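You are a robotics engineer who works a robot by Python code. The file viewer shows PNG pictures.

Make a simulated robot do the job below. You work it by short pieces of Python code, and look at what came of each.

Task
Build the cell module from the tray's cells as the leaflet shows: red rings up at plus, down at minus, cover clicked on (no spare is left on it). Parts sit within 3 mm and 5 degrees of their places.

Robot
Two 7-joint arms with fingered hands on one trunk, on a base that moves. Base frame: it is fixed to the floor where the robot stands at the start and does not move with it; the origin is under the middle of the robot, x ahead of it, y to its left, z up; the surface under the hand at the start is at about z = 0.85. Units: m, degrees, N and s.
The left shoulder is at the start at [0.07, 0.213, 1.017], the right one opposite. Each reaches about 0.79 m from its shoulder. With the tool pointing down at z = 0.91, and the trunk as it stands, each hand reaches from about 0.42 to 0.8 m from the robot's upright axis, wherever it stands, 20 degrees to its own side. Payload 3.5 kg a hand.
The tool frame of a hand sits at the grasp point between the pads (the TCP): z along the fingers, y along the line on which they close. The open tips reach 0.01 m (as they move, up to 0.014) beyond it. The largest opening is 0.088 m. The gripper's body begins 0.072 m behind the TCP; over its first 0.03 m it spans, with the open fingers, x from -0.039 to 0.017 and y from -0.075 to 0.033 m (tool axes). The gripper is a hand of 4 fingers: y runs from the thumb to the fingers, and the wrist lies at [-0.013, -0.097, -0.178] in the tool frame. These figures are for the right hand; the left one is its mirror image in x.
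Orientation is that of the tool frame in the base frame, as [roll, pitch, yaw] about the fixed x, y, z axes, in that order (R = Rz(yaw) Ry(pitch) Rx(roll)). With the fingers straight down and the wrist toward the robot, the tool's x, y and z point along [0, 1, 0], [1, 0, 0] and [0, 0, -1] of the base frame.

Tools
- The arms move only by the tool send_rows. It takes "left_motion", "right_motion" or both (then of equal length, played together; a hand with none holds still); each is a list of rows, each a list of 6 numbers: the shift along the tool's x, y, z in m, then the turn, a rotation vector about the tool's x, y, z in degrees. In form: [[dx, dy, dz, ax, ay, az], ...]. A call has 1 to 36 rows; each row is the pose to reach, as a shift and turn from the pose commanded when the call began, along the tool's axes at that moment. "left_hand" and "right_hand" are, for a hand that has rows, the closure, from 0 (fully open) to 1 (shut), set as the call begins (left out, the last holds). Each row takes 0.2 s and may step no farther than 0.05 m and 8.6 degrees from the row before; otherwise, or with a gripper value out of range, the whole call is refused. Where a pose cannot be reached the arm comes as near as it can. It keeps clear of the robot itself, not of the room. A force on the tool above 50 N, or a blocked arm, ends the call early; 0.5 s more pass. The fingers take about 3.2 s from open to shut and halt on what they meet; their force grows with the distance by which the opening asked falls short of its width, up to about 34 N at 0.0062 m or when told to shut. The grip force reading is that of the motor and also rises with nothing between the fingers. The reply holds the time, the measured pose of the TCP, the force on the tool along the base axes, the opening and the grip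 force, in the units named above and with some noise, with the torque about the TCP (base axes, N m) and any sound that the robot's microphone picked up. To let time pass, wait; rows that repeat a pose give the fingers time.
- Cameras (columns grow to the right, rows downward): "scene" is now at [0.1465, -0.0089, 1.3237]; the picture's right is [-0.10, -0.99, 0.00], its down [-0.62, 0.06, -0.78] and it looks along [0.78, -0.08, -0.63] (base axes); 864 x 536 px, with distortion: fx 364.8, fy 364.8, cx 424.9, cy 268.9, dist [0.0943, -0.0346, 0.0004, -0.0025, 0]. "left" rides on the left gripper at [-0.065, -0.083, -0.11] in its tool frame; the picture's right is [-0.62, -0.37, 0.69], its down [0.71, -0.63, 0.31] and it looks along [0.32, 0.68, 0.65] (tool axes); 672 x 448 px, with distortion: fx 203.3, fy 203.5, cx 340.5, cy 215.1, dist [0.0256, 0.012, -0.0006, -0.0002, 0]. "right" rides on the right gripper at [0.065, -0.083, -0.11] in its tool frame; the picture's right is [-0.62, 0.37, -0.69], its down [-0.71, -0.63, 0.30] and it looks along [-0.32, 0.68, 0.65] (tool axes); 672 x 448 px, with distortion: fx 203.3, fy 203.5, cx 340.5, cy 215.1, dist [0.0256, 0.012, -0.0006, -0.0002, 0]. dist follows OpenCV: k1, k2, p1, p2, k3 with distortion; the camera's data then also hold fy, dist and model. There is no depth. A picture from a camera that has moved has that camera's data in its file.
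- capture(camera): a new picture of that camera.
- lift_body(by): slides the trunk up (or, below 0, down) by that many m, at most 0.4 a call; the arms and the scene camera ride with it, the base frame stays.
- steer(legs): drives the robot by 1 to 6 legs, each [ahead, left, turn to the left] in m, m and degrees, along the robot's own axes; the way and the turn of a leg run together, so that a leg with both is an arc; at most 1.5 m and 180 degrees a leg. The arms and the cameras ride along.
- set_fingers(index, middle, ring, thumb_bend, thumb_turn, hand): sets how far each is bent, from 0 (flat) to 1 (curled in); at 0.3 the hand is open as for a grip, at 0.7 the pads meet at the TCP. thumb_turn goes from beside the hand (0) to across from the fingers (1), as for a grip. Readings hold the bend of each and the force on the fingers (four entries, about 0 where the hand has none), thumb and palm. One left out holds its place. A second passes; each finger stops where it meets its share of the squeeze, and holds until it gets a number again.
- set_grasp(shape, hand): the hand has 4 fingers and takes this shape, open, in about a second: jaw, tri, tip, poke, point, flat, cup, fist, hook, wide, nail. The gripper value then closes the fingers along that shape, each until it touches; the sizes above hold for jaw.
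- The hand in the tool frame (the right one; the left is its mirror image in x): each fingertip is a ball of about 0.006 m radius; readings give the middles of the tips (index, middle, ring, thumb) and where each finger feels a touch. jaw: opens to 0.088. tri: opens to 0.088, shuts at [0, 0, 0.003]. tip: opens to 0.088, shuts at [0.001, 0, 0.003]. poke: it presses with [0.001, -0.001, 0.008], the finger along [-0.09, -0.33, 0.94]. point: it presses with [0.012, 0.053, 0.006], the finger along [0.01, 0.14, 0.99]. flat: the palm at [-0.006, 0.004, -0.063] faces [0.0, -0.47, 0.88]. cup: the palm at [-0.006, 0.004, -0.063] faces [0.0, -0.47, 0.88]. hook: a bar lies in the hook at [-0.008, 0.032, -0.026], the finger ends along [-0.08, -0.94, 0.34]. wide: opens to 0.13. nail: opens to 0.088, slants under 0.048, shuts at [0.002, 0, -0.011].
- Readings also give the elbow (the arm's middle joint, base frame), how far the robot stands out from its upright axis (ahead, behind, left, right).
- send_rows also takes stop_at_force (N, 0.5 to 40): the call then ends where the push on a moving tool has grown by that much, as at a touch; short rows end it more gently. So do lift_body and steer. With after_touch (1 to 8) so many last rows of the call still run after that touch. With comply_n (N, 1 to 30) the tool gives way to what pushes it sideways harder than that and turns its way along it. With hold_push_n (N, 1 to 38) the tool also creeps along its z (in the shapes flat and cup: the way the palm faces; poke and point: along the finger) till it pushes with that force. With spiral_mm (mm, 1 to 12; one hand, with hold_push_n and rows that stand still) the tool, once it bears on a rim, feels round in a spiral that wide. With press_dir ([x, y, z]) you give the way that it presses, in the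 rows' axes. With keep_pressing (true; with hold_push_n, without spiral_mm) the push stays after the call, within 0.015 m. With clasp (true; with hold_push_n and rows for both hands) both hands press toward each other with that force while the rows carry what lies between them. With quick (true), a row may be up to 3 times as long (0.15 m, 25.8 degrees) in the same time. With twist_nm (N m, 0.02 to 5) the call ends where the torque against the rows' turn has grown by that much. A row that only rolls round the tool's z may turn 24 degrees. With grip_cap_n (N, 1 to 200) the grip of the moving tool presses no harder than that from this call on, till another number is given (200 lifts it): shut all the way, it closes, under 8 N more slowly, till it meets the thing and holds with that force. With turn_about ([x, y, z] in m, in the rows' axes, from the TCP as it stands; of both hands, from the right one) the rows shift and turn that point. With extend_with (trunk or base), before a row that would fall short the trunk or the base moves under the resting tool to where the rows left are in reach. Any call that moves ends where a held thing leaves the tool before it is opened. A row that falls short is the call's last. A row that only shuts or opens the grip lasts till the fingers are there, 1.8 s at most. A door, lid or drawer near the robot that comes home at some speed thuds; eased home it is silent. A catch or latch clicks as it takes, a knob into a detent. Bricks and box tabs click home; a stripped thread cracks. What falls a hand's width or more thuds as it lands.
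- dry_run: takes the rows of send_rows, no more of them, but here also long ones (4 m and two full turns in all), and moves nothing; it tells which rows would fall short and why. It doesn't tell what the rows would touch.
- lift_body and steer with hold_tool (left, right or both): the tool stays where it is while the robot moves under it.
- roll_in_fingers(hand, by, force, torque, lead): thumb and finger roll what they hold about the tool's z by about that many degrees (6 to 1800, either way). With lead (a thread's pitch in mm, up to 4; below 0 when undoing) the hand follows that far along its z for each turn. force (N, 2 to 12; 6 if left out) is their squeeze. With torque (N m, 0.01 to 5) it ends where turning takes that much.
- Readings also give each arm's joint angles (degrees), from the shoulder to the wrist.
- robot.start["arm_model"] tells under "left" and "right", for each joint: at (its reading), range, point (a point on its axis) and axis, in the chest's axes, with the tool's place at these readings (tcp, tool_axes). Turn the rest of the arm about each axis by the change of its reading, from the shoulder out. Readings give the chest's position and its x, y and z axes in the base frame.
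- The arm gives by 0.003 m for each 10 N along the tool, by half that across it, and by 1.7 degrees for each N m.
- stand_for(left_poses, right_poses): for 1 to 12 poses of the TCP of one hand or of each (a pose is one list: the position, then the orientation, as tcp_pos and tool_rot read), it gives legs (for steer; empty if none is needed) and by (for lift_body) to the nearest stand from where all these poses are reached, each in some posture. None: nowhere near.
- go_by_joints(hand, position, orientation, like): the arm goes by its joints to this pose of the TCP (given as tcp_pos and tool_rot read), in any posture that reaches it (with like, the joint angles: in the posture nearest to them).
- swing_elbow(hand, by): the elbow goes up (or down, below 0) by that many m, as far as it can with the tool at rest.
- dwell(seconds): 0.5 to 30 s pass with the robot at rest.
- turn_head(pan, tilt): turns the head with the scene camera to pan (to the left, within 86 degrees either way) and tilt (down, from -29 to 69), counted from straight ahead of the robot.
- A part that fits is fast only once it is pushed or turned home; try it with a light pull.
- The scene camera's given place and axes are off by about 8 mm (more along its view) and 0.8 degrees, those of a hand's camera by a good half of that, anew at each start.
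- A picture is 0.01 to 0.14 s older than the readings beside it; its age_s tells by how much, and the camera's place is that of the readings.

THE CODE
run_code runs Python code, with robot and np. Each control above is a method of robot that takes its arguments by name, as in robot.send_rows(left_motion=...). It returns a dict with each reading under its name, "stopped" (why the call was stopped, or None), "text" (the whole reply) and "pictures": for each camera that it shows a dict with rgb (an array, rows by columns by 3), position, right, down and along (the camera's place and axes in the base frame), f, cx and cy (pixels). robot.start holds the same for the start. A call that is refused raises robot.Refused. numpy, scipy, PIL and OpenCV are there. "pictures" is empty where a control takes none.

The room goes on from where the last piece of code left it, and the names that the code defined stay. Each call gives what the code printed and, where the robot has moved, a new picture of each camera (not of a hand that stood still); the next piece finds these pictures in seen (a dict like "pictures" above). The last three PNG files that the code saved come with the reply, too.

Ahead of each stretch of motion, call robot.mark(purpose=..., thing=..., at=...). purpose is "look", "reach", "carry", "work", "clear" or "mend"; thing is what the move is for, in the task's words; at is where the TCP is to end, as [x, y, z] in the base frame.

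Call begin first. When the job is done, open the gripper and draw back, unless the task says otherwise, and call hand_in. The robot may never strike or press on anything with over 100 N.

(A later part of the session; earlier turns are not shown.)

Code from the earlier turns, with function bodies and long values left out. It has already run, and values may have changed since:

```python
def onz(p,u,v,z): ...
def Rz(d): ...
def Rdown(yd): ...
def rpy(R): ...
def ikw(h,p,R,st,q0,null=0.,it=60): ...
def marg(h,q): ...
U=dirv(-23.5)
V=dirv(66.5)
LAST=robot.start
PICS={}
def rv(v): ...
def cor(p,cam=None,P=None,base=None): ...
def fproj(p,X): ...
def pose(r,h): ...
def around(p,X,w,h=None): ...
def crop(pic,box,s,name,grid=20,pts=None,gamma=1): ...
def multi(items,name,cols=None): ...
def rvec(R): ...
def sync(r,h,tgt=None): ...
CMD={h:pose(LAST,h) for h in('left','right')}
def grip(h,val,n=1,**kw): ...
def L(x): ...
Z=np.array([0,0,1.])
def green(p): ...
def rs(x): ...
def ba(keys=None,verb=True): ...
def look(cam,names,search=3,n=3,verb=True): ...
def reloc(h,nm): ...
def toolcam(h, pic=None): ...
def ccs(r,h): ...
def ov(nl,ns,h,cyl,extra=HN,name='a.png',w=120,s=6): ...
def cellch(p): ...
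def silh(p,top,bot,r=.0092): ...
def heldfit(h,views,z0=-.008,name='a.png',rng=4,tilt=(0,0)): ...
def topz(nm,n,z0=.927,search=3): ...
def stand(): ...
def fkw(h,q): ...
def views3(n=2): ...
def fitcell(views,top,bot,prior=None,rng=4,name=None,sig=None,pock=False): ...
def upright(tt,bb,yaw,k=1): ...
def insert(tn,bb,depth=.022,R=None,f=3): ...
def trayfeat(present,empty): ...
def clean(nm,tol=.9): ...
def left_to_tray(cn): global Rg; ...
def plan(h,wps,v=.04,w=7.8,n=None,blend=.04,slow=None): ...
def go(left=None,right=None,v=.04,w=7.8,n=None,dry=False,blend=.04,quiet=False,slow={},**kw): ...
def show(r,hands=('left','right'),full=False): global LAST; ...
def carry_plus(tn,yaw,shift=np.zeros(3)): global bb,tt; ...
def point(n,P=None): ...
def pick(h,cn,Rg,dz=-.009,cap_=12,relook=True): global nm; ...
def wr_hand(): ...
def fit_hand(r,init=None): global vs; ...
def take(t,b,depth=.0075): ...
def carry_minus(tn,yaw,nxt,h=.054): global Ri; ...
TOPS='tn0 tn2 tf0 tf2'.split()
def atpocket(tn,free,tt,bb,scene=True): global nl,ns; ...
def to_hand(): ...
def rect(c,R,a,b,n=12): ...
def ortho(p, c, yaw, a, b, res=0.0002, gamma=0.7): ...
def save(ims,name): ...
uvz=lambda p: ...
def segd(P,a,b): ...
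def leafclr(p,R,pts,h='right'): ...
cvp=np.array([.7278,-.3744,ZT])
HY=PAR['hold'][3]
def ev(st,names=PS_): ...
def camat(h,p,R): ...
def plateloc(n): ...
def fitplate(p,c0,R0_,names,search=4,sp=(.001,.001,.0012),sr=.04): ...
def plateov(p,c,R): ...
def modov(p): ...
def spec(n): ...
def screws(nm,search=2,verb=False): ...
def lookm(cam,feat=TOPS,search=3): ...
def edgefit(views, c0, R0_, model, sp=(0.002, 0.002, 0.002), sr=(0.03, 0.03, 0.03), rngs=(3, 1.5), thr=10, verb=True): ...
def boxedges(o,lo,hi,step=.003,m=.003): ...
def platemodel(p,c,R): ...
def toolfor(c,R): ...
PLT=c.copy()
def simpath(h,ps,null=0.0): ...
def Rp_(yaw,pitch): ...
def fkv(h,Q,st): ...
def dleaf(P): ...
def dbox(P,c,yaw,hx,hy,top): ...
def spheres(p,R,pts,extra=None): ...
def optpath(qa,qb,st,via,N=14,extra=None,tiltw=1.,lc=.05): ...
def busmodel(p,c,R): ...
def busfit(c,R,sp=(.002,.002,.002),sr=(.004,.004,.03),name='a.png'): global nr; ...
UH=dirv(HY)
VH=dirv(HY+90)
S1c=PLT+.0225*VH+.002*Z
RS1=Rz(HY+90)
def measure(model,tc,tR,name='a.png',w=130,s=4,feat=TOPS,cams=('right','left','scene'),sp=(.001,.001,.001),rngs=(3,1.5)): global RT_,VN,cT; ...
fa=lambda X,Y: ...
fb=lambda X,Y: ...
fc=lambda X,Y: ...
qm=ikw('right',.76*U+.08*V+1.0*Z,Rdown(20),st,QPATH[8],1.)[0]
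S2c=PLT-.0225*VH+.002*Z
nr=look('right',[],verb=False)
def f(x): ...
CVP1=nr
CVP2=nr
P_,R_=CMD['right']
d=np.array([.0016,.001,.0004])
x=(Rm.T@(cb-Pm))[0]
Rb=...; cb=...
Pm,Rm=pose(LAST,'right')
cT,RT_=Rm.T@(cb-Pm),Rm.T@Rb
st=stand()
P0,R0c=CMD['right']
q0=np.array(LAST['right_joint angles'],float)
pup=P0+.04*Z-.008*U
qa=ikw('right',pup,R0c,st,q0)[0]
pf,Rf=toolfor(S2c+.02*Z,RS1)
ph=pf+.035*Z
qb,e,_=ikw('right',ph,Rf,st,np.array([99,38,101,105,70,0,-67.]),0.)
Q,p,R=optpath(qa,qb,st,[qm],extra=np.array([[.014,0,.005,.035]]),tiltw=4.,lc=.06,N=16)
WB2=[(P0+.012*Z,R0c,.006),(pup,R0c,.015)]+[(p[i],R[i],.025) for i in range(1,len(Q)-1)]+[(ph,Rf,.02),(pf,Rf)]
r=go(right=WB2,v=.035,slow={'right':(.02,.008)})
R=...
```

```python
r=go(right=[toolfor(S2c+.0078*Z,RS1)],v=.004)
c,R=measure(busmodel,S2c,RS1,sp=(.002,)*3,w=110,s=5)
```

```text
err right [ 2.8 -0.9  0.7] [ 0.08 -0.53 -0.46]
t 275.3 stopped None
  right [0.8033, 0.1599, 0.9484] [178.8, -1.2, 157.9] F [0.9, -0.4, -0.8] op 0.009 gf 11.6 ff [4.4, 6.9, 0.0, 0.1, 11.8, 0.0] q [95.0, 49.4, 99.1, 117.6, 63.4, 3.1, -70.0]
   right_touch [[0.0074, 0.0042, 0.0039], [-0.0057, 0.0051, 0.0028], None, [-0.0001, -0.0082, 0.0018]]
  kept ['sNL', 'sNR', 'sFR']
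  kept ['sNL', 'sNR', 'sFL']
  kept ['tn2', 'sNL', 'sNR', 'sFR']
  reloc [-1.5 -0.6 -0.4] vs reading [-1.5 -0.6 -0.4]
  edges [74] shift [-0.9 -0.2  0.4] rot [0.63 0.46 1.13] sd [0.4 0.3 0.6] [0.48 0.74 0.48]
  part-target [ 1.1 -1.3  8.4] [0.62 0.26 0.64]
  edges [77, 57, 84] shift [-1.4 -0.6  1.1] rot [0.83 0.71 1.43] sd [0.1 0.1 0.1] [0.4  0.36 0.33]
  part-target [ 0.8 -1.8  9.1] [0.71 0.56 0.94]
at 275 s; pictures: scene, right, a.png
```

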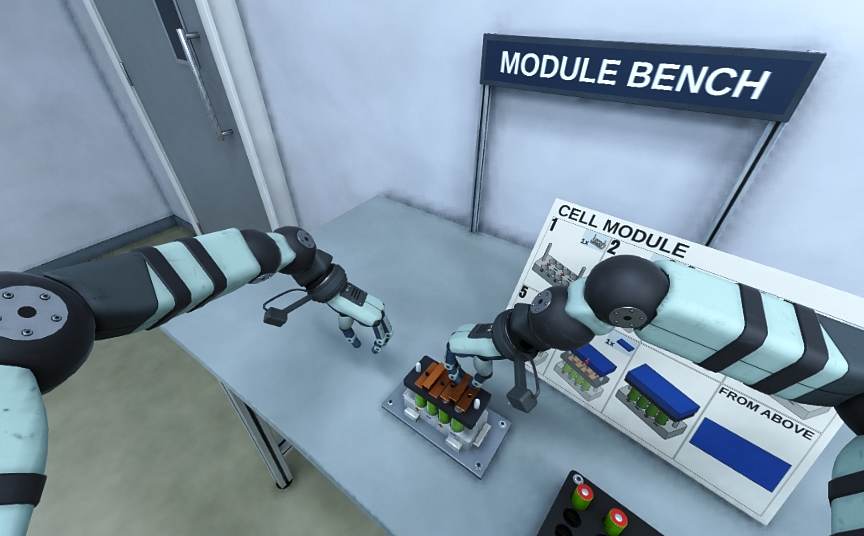

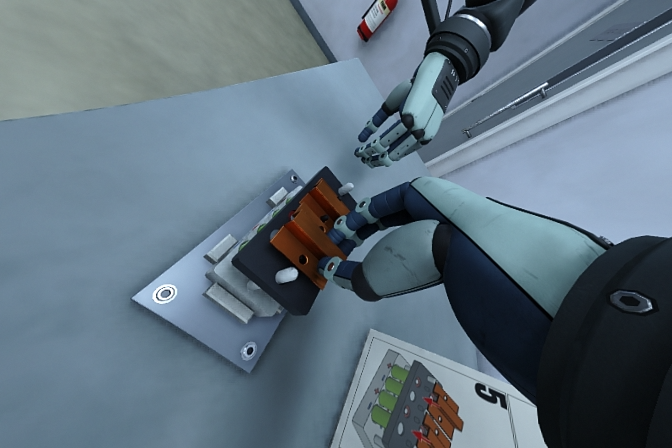

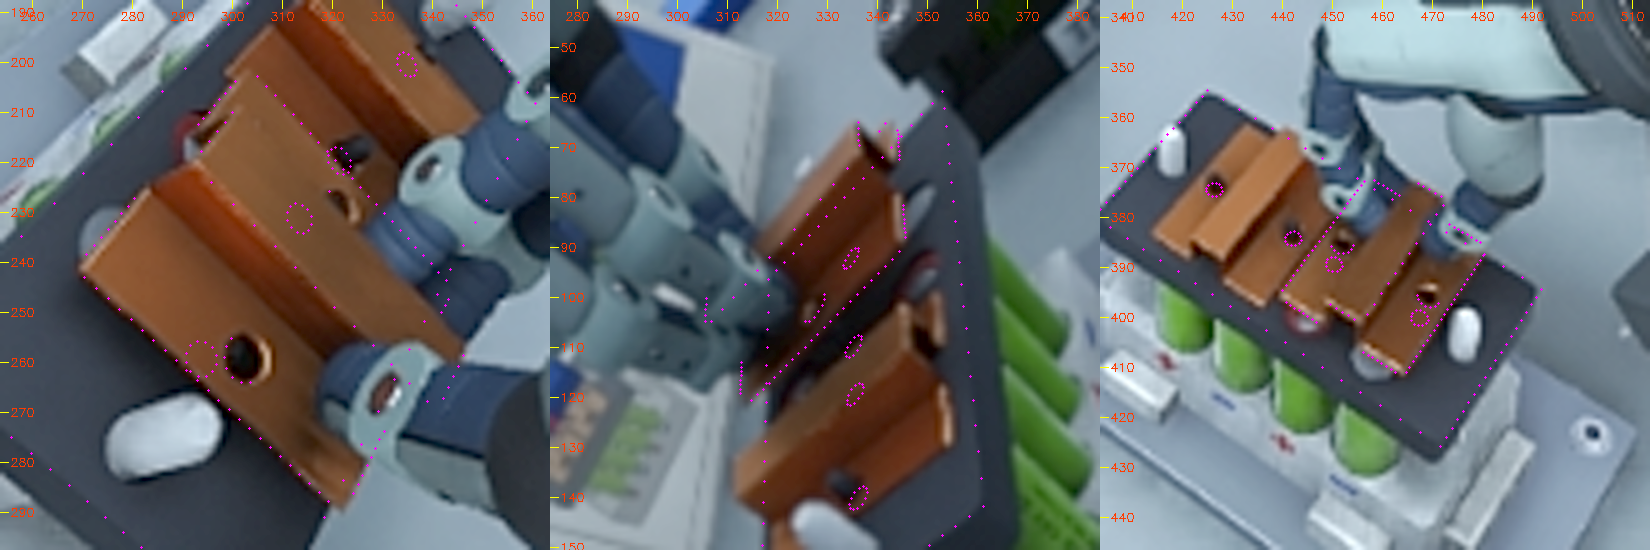

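```python
Rt=rv(.3*rvec(R@RS1.T))@RS1;off=.0003*UH-.0003*VH
r=go(right=[toolfor(S2c+off+.006*Z,Rt)+(.001,),toolfor(S2c+off-.0008*Z,Rt)],v=.002,stop_at_force=2.5)
c,R=measure(busmodel,S2c,RS1,sp=(.002,)*3,w=110,s=5)
```

```text
err right [0.3 0.4 0.8] [0.34 0.13 0.39]
t 276.9 stopped None
  right [0.8021, 0.1612, 0.939] [179.1, -1.1, 157.6] F [-0.5, 1.3, 1.4] op 0.0094 gf 11.1 ff [4.3, 6.6, 0.1, 0.0, 11.6, 0.1] q [94.3, 48.9, 98.2, 117.7, 62.8, 4.6, -69.8]
   right_touch [[0.0064, 0.0057, 0.0028], [-0.0077, 0.0053, 0.0029], None, [0.0004, -0.0078, 0.003]]
  kept ['tn0', 'sNL', 'sNR', 'sFR']
  kept ['sNL', 'sNR', 'sFL']
  kept ['sNL', 'sNR', 'sFR']
  reloc [-0.4  0.7  0.7] vs reading [-0.6  0.5  0.3]
  edges [82] shift [-0.  -0.2  1. ] rot [ 1.92 -1.21 -1.22] sd [0.4 0.3 0.6] [0.51 0.78 0.45]
  part-target [-0.3  0.1  1.3] [ 2.69  0.04 -0.55]
  edges [81, 60, 95] shift [-0.2 -0.3  0.9] rot [ 2.85 -1.62 -0.62] sd [0.1 0.1 0.2] [0.44 0.38 0.31]
  part-target [-0.3 -0.   1.2] [3.7  0.02 0.06]
at 277 s; pictures: scene, right, a.png
```

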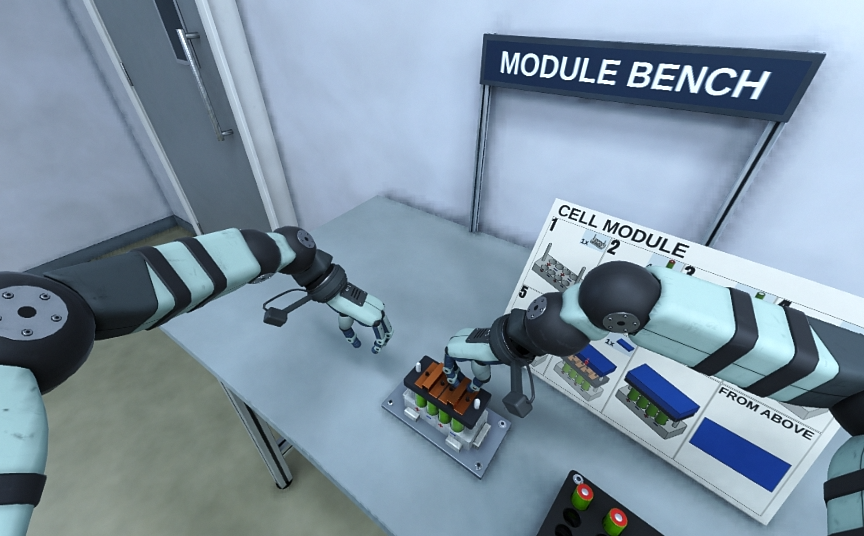

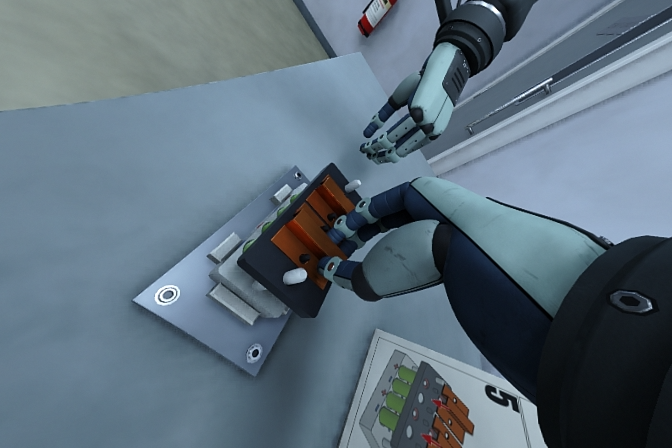

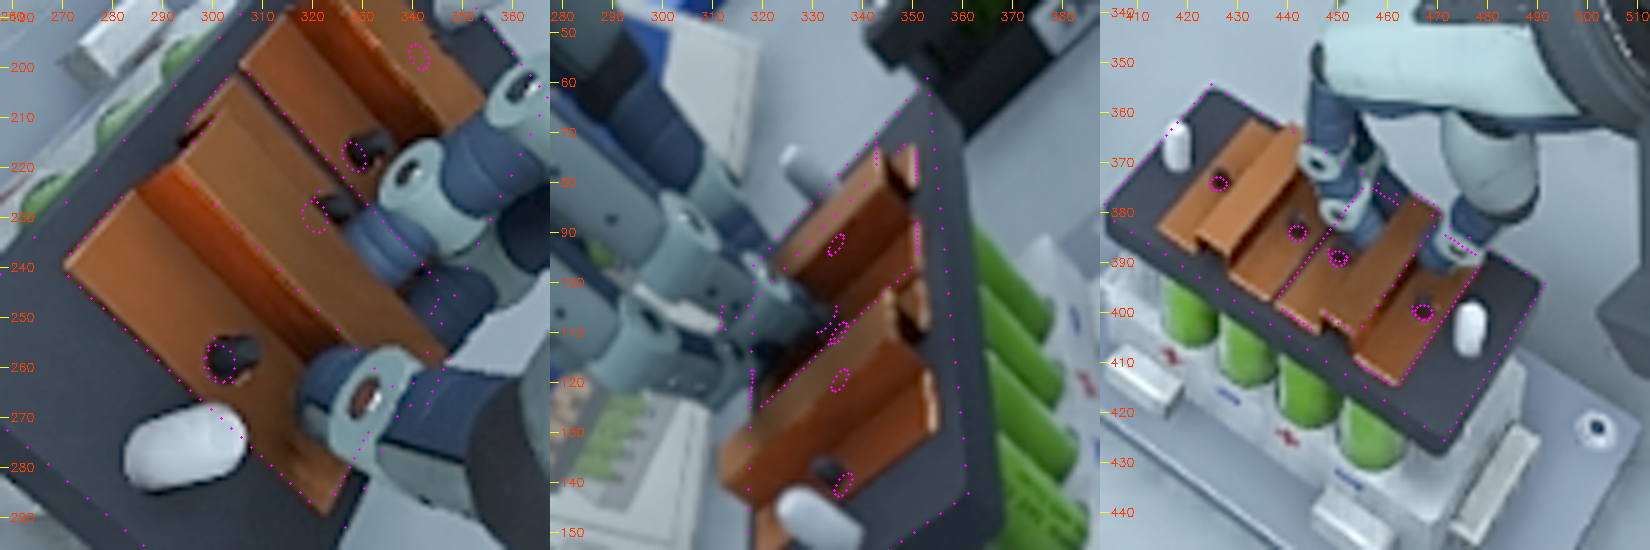

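```python
P0,R0c=CMD['right']
robot.mark(purpose='clear',thing='busbar',at=L(P0+.025*Z))
r=grip('right',.81)
c,R=measure(busmodel,S2c,RS1,sp=(.002,)*3,w=110,s=5)
p1=cor(CVP1);p2=cor(CVP2)
for p,us in((p1,[(196.5,181),(126,295),(0,93),(0,287)]),(p2,[(213,169),(133,300),(0,62),(0,291)])):
    print([onz(p,u,.871).round(4) for u in us])
print(cvp,[k for k in PICS][-60:])
```

```text
err right [ 1.1 -0.6 -0.6] [-0.07  0.04 -0.09]
t 278.4 stopped None
  right [0.8026, 0.1611, 0.9387] [179.2, -1.1, 157.5] F [-0.2, -0.1, 3.1] op 0.0186 gf 0.1 ff [0.5, 0.7, 0.0, 0.1, 1.5, 0.0] q [94.3, 48.9, 98.1, 117.6, 62.8, 4.6, -69.9]
   left_mean force [0.09, -0.15, -0.26]
   right_mean force [-0.04, 0.23, 2.2]
   right_touch [[0.0046, 0.0123, 0.0097], [-0.0108, 0.0112, 0.0089], None, [0.0028, -0.0176, 0.0085]]
  tips [[0.007, 0.0107, 0.0026], [-0.0074, 0.0118, 0.0023], [-0.0204, -0.0038, -0.0545], [0.0, -0.015, 0.0008]]
  kept ['sNL', 'sNR', 'sFR']
  kept ['sNL', 'sNR', 'sFL']
  kept ['sNL', 'sNR', 'sFR']
  reloc [ 0.   0.2 -0.2] vs reading [-0.5  0.4  0. ]
  edges [87] shift [ 0.4  0.9 -1.1] rot [ 0.65  0.13 -0.24] sd [0.3 0.3 0.5] [0.53 0.72 0.45]
  part-target [ 0.2  1.1 -0.4] [ 4.17  0.42 -0.28]
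  edges [85, 57, 94] shift [-0.6 -0.   0.4] rot [ 0.36  0.17 -0.37] sd [0.1 0.1 0.2] [0.43 0.38 0.35]
  part-target [-0.3 -0.2  1.2] [ 3.88  0.34 -0.4 ]
Traceback (most recent call last):
  File "code111", line 7, in <module>
    print([onz(p,u,.871).round(4) for u in us])
           ~~~^^^^^^^^^^
TypeError: onz() missing 1 required positional argument: 'z'
at 278 s; pictures: scene, right, a.png
```

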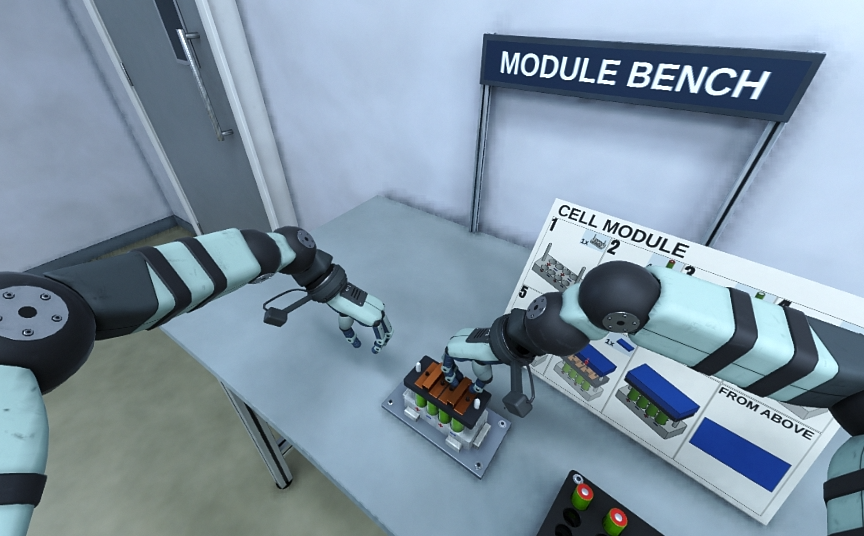

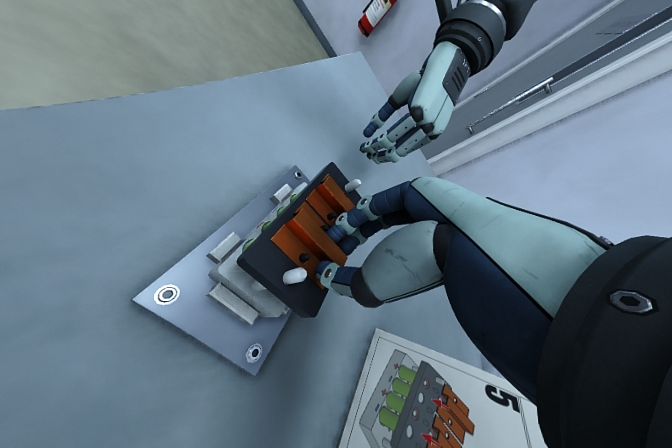

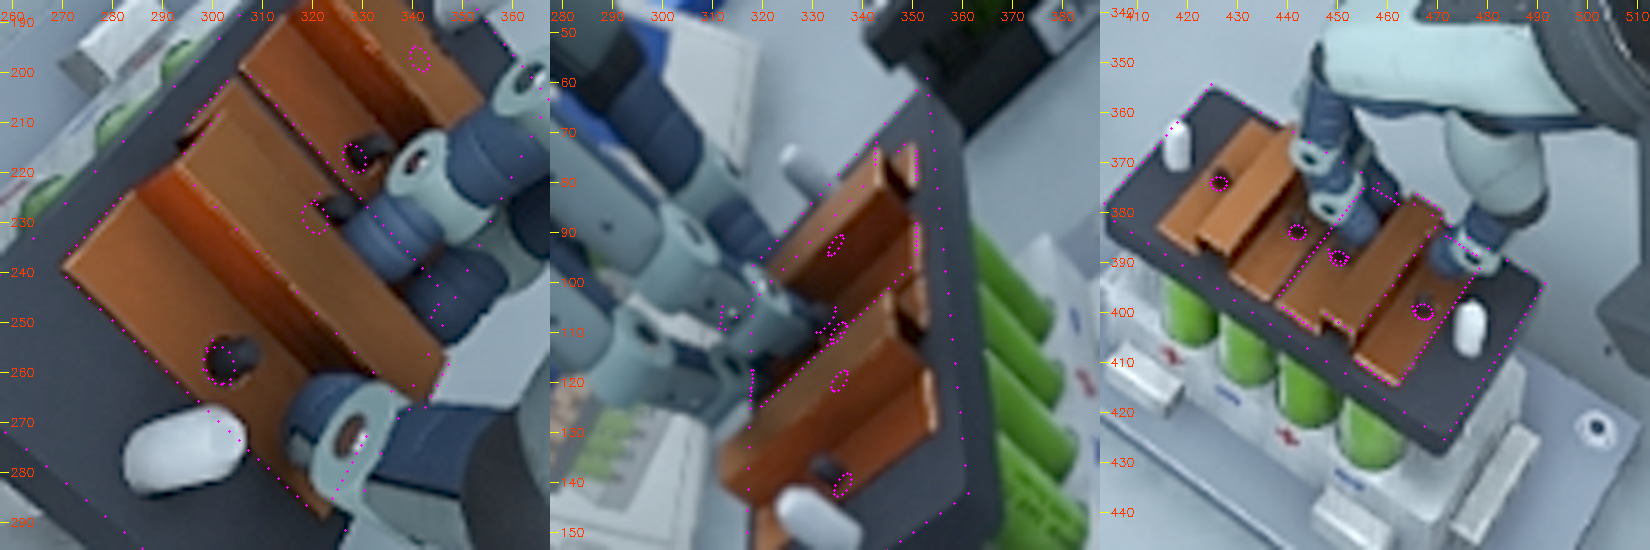

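```python
P0,R0c=CMD['right']
r=go(right=[(P0+.03*Z,R0c)],v=.012)
VN=[lookm(c_,TOPS) for c_ in('right','left','scene')];vs=[cor(n) for n in VN]
res=[]
for S in(S1c,S2c):
    c,R=edgefit(vs,S,RS1,busmodel,rngs=(2,1.2));print('  part-target',(Rz(HY).T@(c-S)*1e3).round(1),np.degrees(Rz(HY).T@rvec(R@RS1.T)).round(2));res.append((c,R))
multi([(p,around(p,[PLT],90,90),6,None,.65) for p in vs]+[(p,around(p,[PLT],90,90),6,np.vstack([fproj(p,S+busmodel(p,S,RS1)[0]@RS1.T) for S in(S1c,S2c)]),.65) for p in vs],'a.png',3)
for p,us in((p1,[(196.5,181),(126,295),(0,93),(0,287)]),(p2,[(213,169),(133,300),(0,62),(0,291)])):
    print([onz(p,*u,.871).round(4) for u in us])
print(cvp,[k for k in PICS][-70:])
```

```text
err right [ 1.  -1.   0.6] [-0.   -0.02 -0.01]
t 279.9 stopped None
  right [0.8031, 0.1605, 0.9693] [179.2, -1.1, 157.5] F [0.1, 0.8, 0.1] op 0.0171 gf 0.1 ff [0.0, 0.0, 0.0, 0.0, 0.0, 0.0] q [98.6, 48.3, 99.2, 117.1, 65.6, 0.9, -67.5]
  kept ['sNL', 'sNR', 'sFR']
  kept ['sNL', 'sNR', 'sFL']
  kept ['sNL', 'sNR', 'sFR']
  edges [81, 66, 90] shift [ 0.5 -0.  -0.2] rot [ 0.33 -1.5  -0.65] sd [0.1 0.1 0.1] [0.43 0.38 0.38]
  part-target [ 0.5  0.2 -0.2] [ 0.9  -1.24 -0.65]
  edges [99, 52, 107] shift [ 0.9  0.8 -0.1] rot [-0.44 -0.62 -0.62] sd [0.1 0.1 0.2] [0.39 0.35 0.29]
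  part-target [ 0.5  1.1 -0.1] [-0.16 -0.74 -0.62]
[array([ 0.7927, -0.391 ,  0.871 ]), array([ 0.7563, -0.4358,  0.871 ]), array([ 0.7493, -0.355 ,  0.871 ]), array([ 0.7363, -0.4206,  0.871 ])]
[array([ 0.7935, -0.3916,  0.871 ]), array([ 0.7559, -0.4367,  0.871 ]), array([ 0.7512, -0.357 ,  0.871 ]), array([ 0.7381, -0.4228,  0.871 ])]
[ 0.7278 -0.3744  0.8512] ['S_48', 'L_49', 'S_50', 'R_51', 'L_52', 'S_53', 'L_54', 'S_55', 'L_56', 'R_57', 'L_58', 'S_59', 'L_60', 'S_61', 'L_62', 'R_63', 'R_64', 'S_65', 'R_66', 'L_67', 'S_68', 'R_69', 'L_70', 'S_71', 'R_72', 'L_73', 'S_74', 'R_75', 'L_76', 'S_77', 'R_78', 'R_79', 'R_80', 'R_81', 'R_82', 'L_83', 'S_84', 'R_85', 'L_86', 'S_87', 'R_88', 'L_89', 'S_90', 'R_91', 'R_92', 'R_93', 'R_94', 'R_95', 'R_96', 'R_97', 'R_98', 'R_99', 'R_100', 'R_101', 'R_102', 'R_103', 'L_104', 'S_105', 'R_106', 'L_107', 'S_108', 'R_109', 'L_110', 'S_111', 'R_112', 'L_113', 'S_114', 'R_115', 'L_116', 'S_117']
at 280 s; pictures: scene, right, a.png
```

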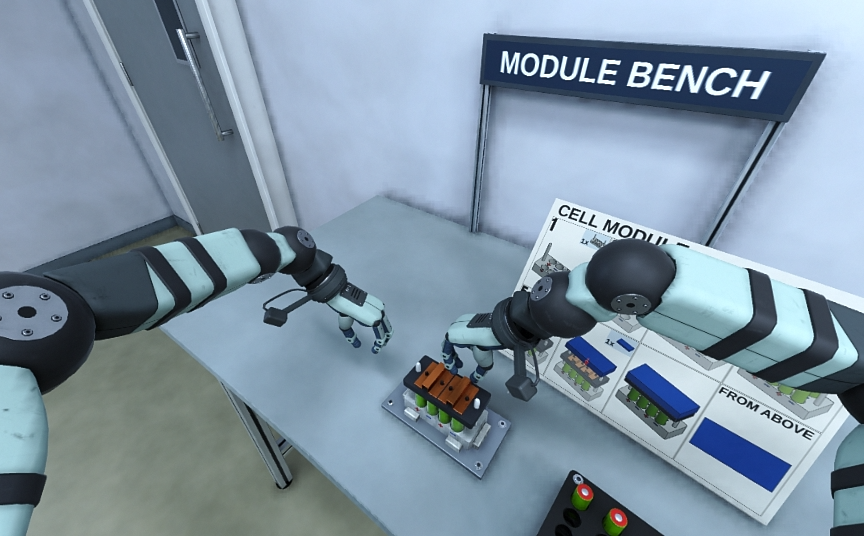

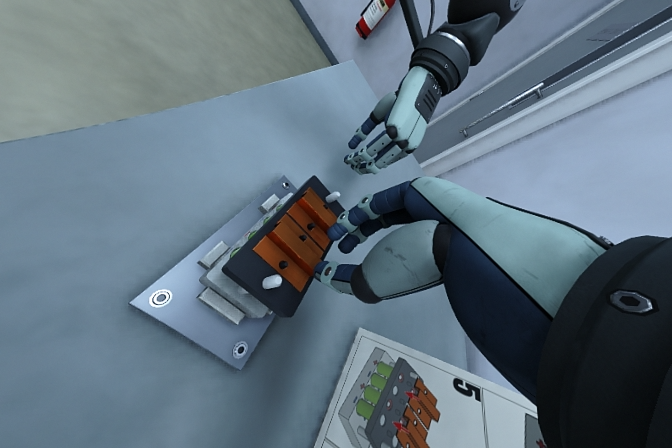

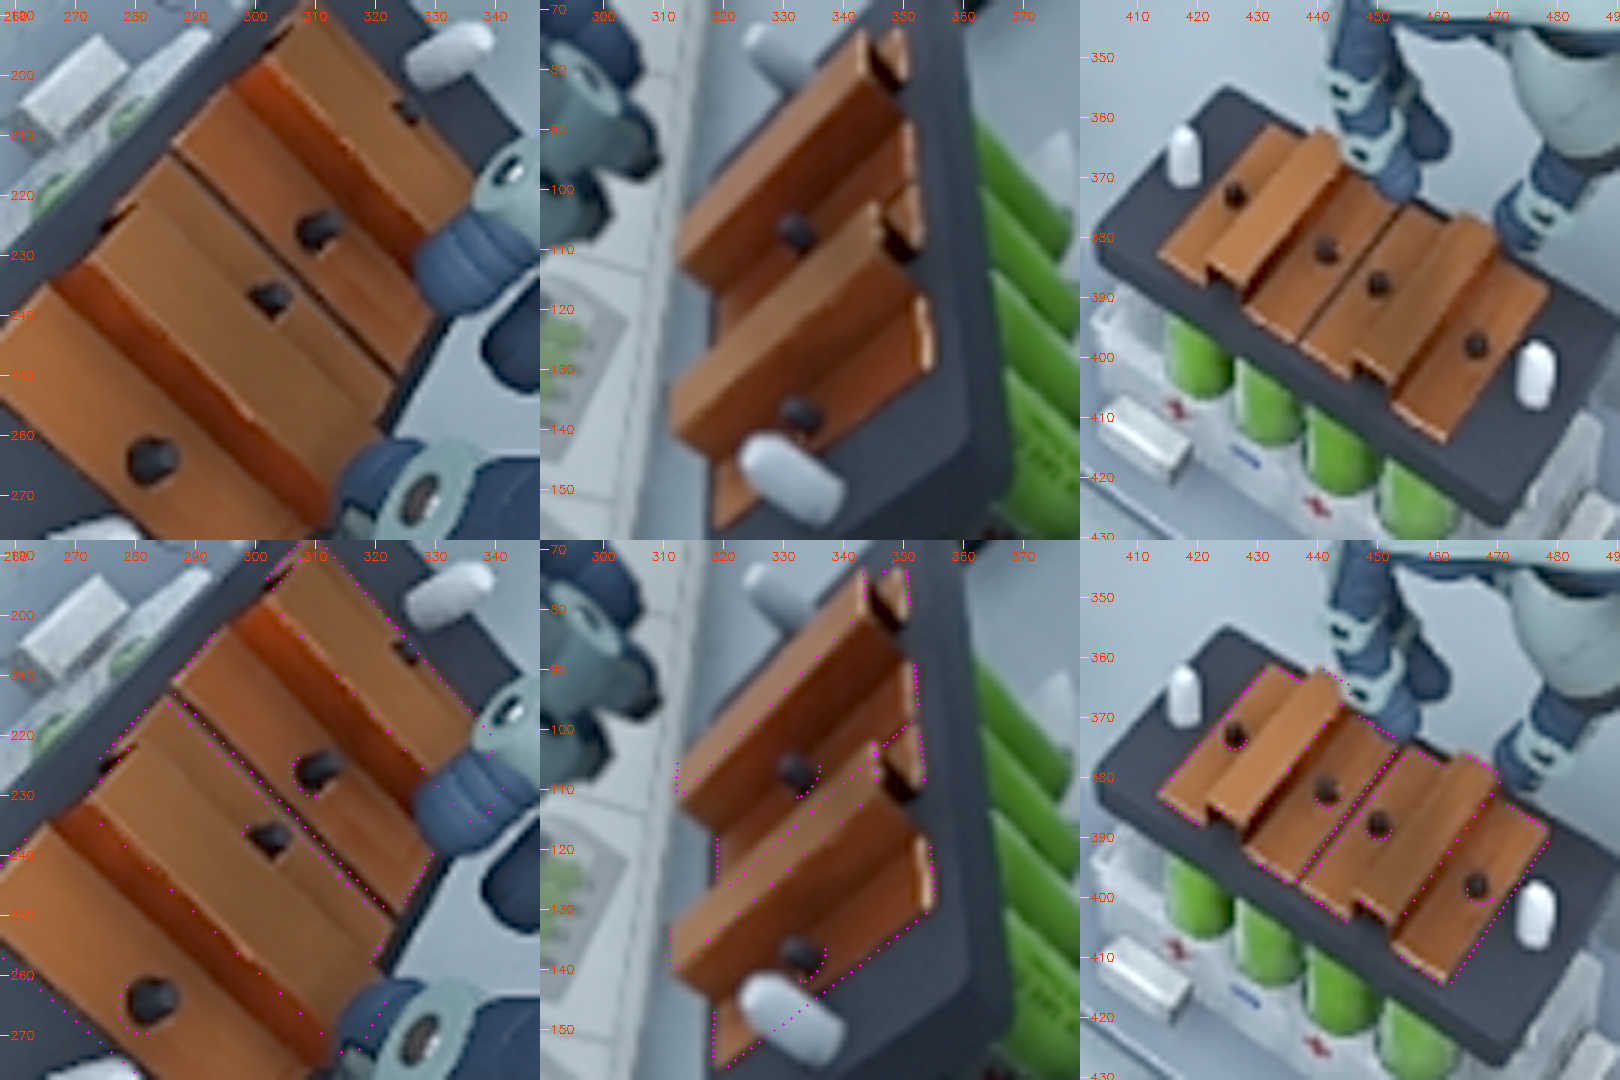

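```python
CV=np.array([.7268,-.3745,.869]);RCV=Rz(-39.2)
cand=[]
for n in PICS:
    try:p=cor(n)
    except Exception as e: continue
    X=CV+np.array([[i*.062,j*.03,0] for i in(1,-1) for j in(1,-1)])@RCV.T
    if ((X-p['position'])@p['along']).min()<.03:continue
    u=fproj(p,X);H,W=p['rgb'].shape[:2]
    k=((u[:,0]>0)&(u[:,0]<W)&(u[:,1]>0)&(u[:,1]<H)).sum()
    if k>=2:cand.append((n,int(k),round(float(np.linalg.norm(CV-p['position'])),2)))
print(cand)
p=cor('R_115');crop(p,(330,320,500,448),5,'b.png',20)
best=[n for n in PICS if n.startswith('S_')]
p=seen['scene'];crop(p,(545,325,800,500),5,'c.png',20)
```

```text
[('S0', 4, 0.82), ('R0', 4, 0.44), ('S1', 4, 0.81), ('R1', 4, 0.45), ('S2', 4, 0.81), ('R2', 4, 0.45), ('L3', 4, 0.57), ('S3', 4, 0.81), ('L4', 4, 0.55), ('S4', 4, 0.81), ('L5', 4, 0.61), ('S5', 4, 0.81), ('L_15', 4, 0.54), ('S_17', 4, 0.81), ('S_19', 4, 0.81), ('S_21', 4, 0.81), ('L_22', 4, 0.73), ('R_23', 4, 0.59), ('R_24', 4, 0.62), ('R_25', 4, 0.61), ('R_26', 4, 0.61), ('L_28', 4, 0.69), ('S_29', 4, 0.81), ('S_31', 4, 0.81), ('L_33', 4, 0.53), ('S_35', 4, 0.81), ('L_37', 4, 0.52), ('S_39', 4, 0.81), ('S_43', 4, 0.81), ('S_45', 4, 0.81), ('S_48', 4, 0.81), ('S_50', 4, 0.81), ('S_53', 4, 0.81), ('S_55', 4, 0.81), ('S_59', 4, 0.81), ('S_61', 4, 0.81), ('S_65', 4, 0.81), ('R_66', 4, 0.69), ('L_67', 4, 0.8), ('R_69', 4, 0.68), ('L_70', 4, 0.8), ('R_72', 4, 0.67), ('L_73', 4, 0.8), ('R_75', 4, 0.67), ('L_76', 4, 0.8), ('L_83', 4, 0.8), ('L_86', 4, 0.8), ('L_89', 4, 0.8), ('R_95', 2, 0.18), ('R_96', 2, 0.18), ('R_97', 2, 0.18), ('L_104', 4, 0.8), ('L_107', 4, 0.8), ('L_110', 4, 0.8), ('L_113', 4, 0.8), ('L_116', 4, 0.8)]
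at 280 s; pictures: b.png, c.png
```

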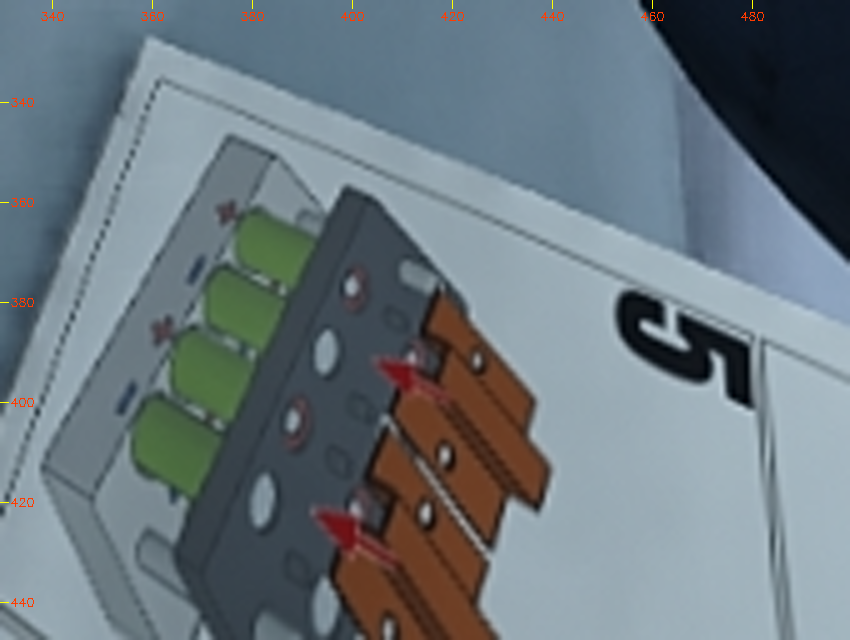

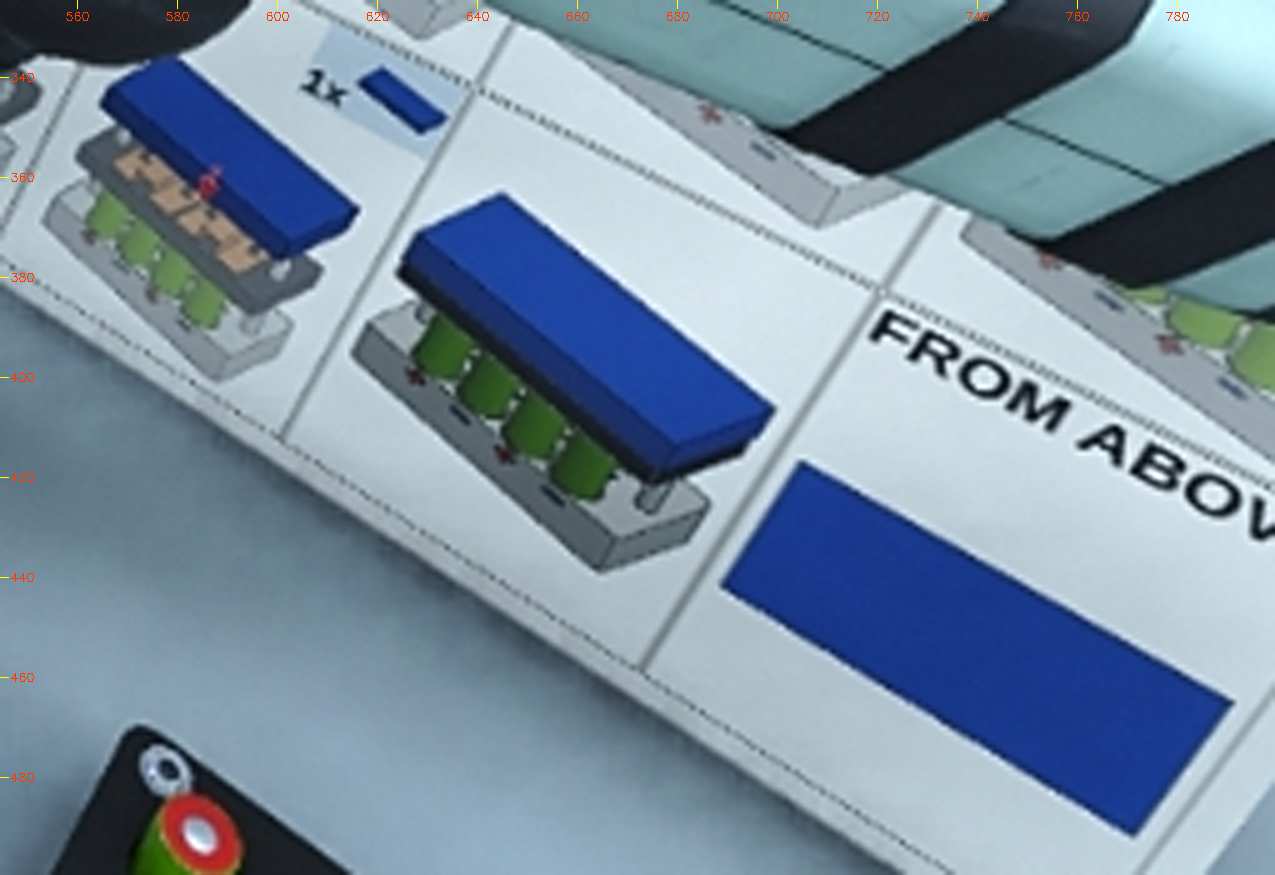

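```python
CD=dict(a=.062,b=.03,h=.018)
def covmodel(p,c,R):
    o=R.T@(p['position']-c);X,T=boxedges(o,(-CD['a'],-CD['b'],-CD['h']),(CD['a'],CD['b'],0));return np.array(X),np.array(T)
it=[]
for n,wd,s in(('R0',90,6),('R1',90,6),('R2',90,6),('S_17',90,6),('R_95',135,4),('R_97',270,2)):
    p=cor(n);it.append((p,around(p,[CV+(.05*RCV[:,0] if n[1]=='_' and n[0]=='R' else 0)],wd,wd),s,fproj(p,CV+covmodel(p,CV,RCV)[0]@RCV.T),.7))
multi(it,'a.png',3)
```

```text
at 280 s; pictures: a.png
```

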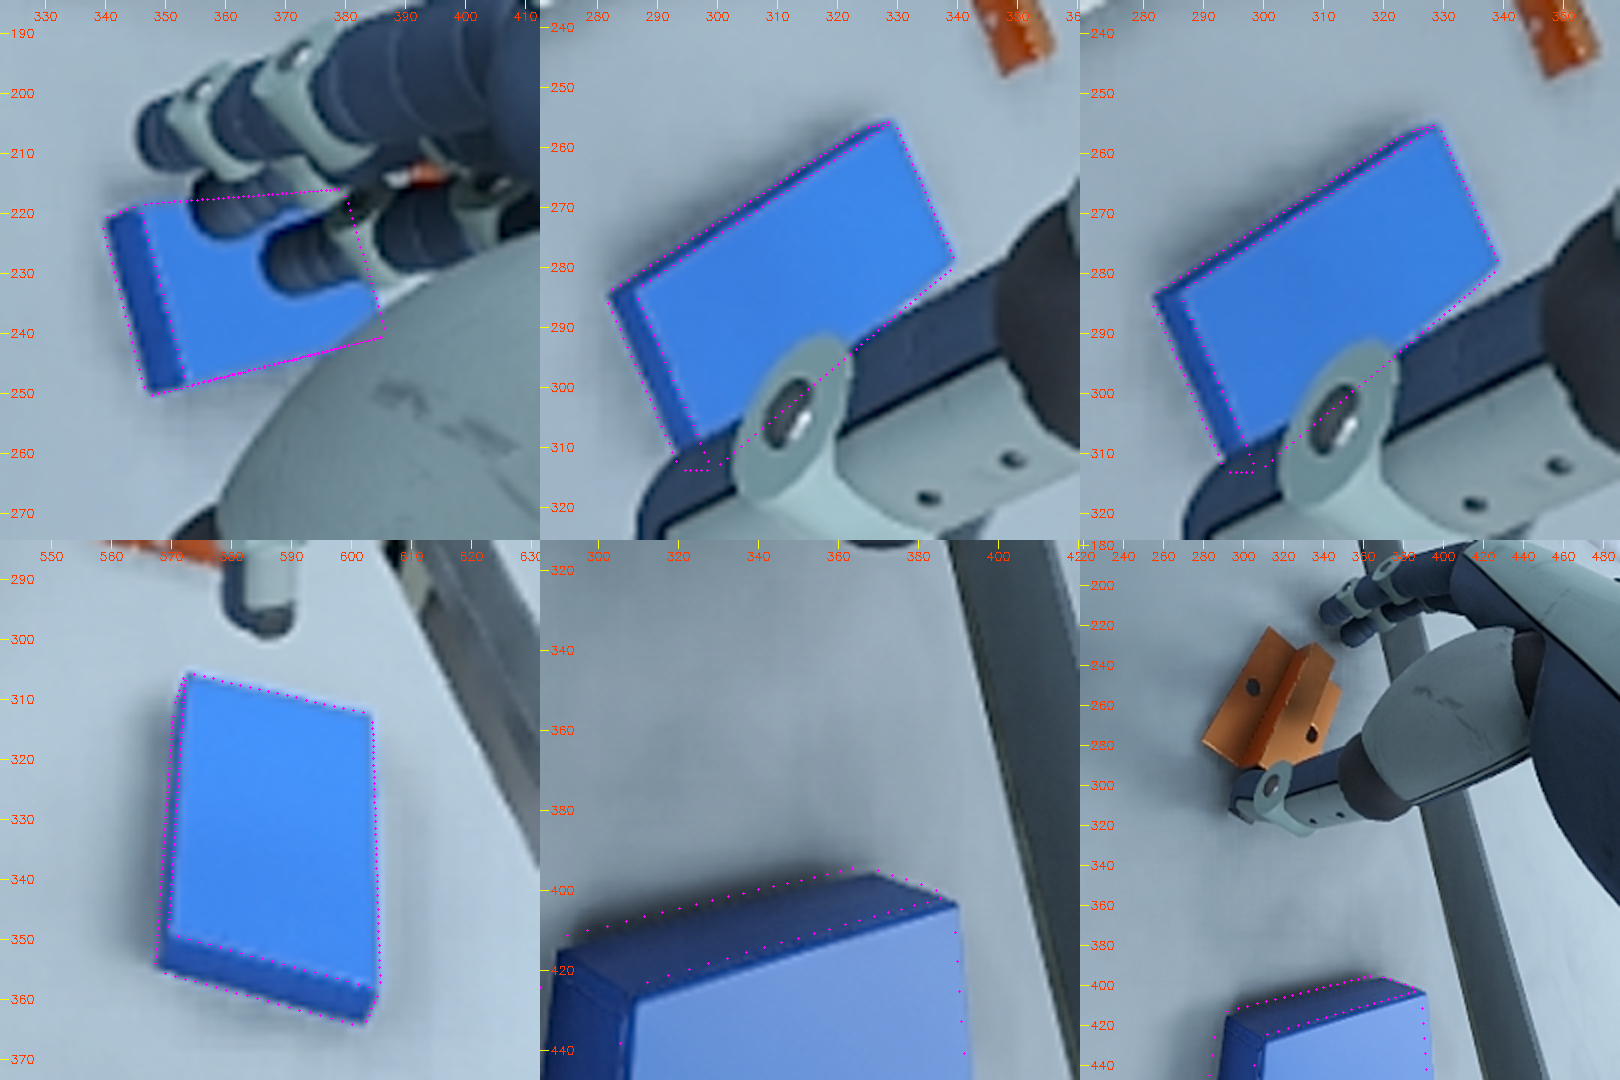

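```python
st=stand();P0,R0c=CMD['right'];q0=np.array(LAST['right_joint angles'],float)
pup=P0+.015*Z-.015*V;qa=ikw('right',pup,R0c,st,q0)[0]
RC=Rdown(50.8);hc=CV+.022*Z;hc2=hc+.03*Z
for seed in([50,127,121,89,51,-54,-116],[100,110,80,70,66,-45,-130]):
    qb,e,pts=ikw('right',hc2,RC,st,np.array(seed,float),0.);print(qb.round(),e,marg('right',qb).round(),uvz(pts[3]))
qb=ikw('right',hc2,RC,st,np.array([50,127,121,89,51,-54,-116.]),0.)[0]
Q,p,R=optpath(qa,qb,st,[qm],tiltw=2.,lc=.065,N=14)
for i in range(len(Q)):print(uvz(p[i]),rpy(R[i]).round() ,Q[i].round())
WC=[(pup,R0c,.015)]+[(p[i],R[i],.025) for i in range(1,len(Q)-1)]+[(hc2,RC,.02),(hc,RC)]
go(right=WC,dry=True,v=.045)
o=simpath('right',plan('right',WC,.045))
```

```text
[  51.  124.  106.   91.   44.  -49. -132.] 6.762897995072093e-07 23.0 [ 0.546 -0.146  1.213]
[  84.  116.  103.   83.   81.  -34. -150.] 9.659140165716237e-07 3.0 [ 0.559 -0.157  1.134]
  cost 21.9
  margins [69. 17. 31. 18. 17. 65. 39.] leaf [123. 127. 134. 117. 102.  89.  80.  72.  66.  64.  65.  64.  63.  62.] other [ 6. 23. 56. 58. 61. 64. 67. 77. 74. 70. 63. 52. 37. 18.]
[0.672 0.453 0.984] [179.  -1. 158.] [100.  50. 100. 118.  67.  -2. -67.]
[0.69  0.402 0.996] [177.  -3. 157.] [101.  62. 103. 123.  66.  -8. -71.]
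[0.707 0.356 0.998] [176.  -4. 157.] [ 99.  73. 106. 125.  66. -14. -76.]
[0.72  0.311 0.996] [175.  -5. 156.] [ 96.  82. 108. 126.  66. -19. -82.]
[0.729 0.266 0.992] [175.  -6. 155.] [ 93.  91. 111. 126.  66. -24. -88.]
[0.735 0.221 0.988] [175.  -6. 154.] [ 89. 100. 113. 126.  66. -29. -94.]
[0.738 0.176 0.984] [175.  -6. 153.] [  85.  108.  115.  124.   66.  -34. -101.]
[0.739 0.131 0.98 ] [175.  -6. 151.] [  81.  115.  116.  122.   65.  -38. -107.]
[0.74  0.088 0.977] [176.  -6. 149.] [  76.  122.  116.  119.   64.  -42. -115.]
[0.743 0.047 0.973] [176.  -5. 148.] [  71.  127.  115.  114.   63.  -45. -121.]
[0.751 0.01  0.966] [177.  -4. 146.] [  66.  129.  113.  109.   60.  -48. -127.]
[ 0.766 -0.021  0.955] [178.  -3. 144.] [  61.  130.  110.  103.   56.  -50. -132.]
[ 0.787 -0.043  0.94 ] [179.  -2. 142.] [  56.  128.  108.   97.   50.  -50. -133.]
[ 0.816 -0.054  0.921] [180.   0. 141.] [  51.  124.  106.   91.   44.  -49. -132.]
17 rows: every row is in reach
  leaf [122. 122. 137. 134. 118. 104.  92.  83.  75.  66.  55.  57.  65.  71.  72.  72.  72.] maxerr 0.0 marg 0.0 q [  84.  117.   96.   84.   73.  -35. -149.] elbow [ 0.556 -0.159  1.132]
at 280 s; pictures: scene
```

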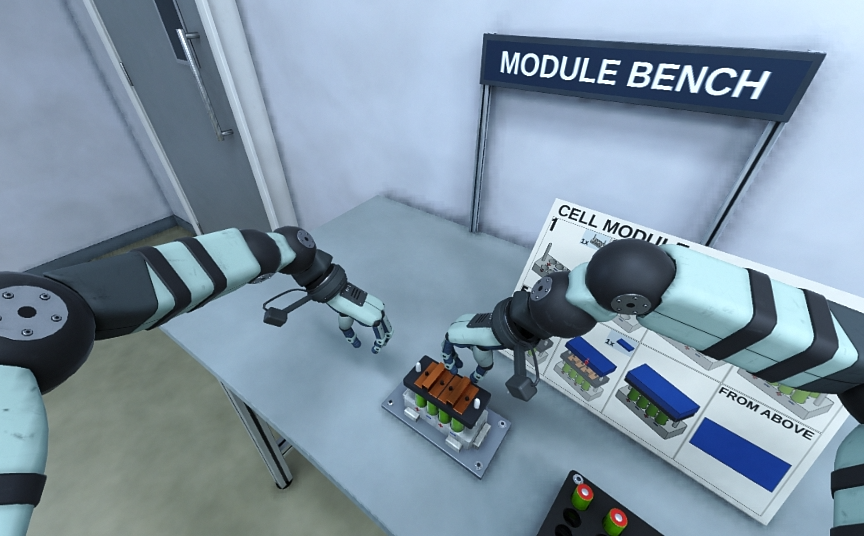

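```python
robot.mark(purpose='reach',thing='cover',at=L(CV-.005*Z))
r=go(right=WC,v=.045,right_hand=.13);print(r['right_fingertips'])
def covfit(c,R,sp=(.003,.003,.001),sr=(.004,.004,.03),rngs=(5,2.5,1.2)):
    global nr
    nr=look('right',[],verb=False);p=cor(nr);c,R=edgefit([p],c,R,covmodel,sp=sp,sr=sr,rngs=rngs);P_,R_=pose(LAST,'right')
    print('  in tool',(R_.T@(c-P_)*1e3).round(1),'axes',(R_.T@R).round(3).tolist(),c,rpy(R))
    crop(p,around(p,[c],260,260),4,'a.png',20,fproj(p,c+covmodel(p,c,R)[0]@R.T),gamma=.7);return c,R
cc,Rc=covfit(CV,RCV)
```

```text
err right [ 0.1 -0.6 -1.3] [-0.08  0.06  0.  ]
t 283.7 stopped None
  right [0.7269, -0.3751, 0.8897] [-179.9, 0.0, 140.8] F [0.1, 0.3, -0.3] op 0.0784 gf 0.1 ff [0.0, 0.0, 0.0, 0.1, 0.0, 0.0] q [70.1, 118.8, 99.1, 87.5, 60.1, -41.4, -142.6]
[[0.0067, 0.0456, 0.0037], [-0.0084, 0.0434, 0.0039], [-0.0208, -0.0061, -0.0469], [-0.0002, -0.0443, 0.0035]]
  edges [154] shift [ 1.2  1.9 -0. ] rot [-0.19 -0.09 -0.06] sd [0.1 0.1 0.3] [0.17 0.19 0.12]
  in tool [ 0.7  2.7 20.7] axes [[-1.0, -0.001, 0.003], [-0.001, 1.0, -0.0], [-0.003, -0.0, -1.0]] [ 0.728  -0.3726  0.869 ] [ -0.086   -0.1923 -39.2578]
at 284 s; pictures: scene, right, a.png
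```

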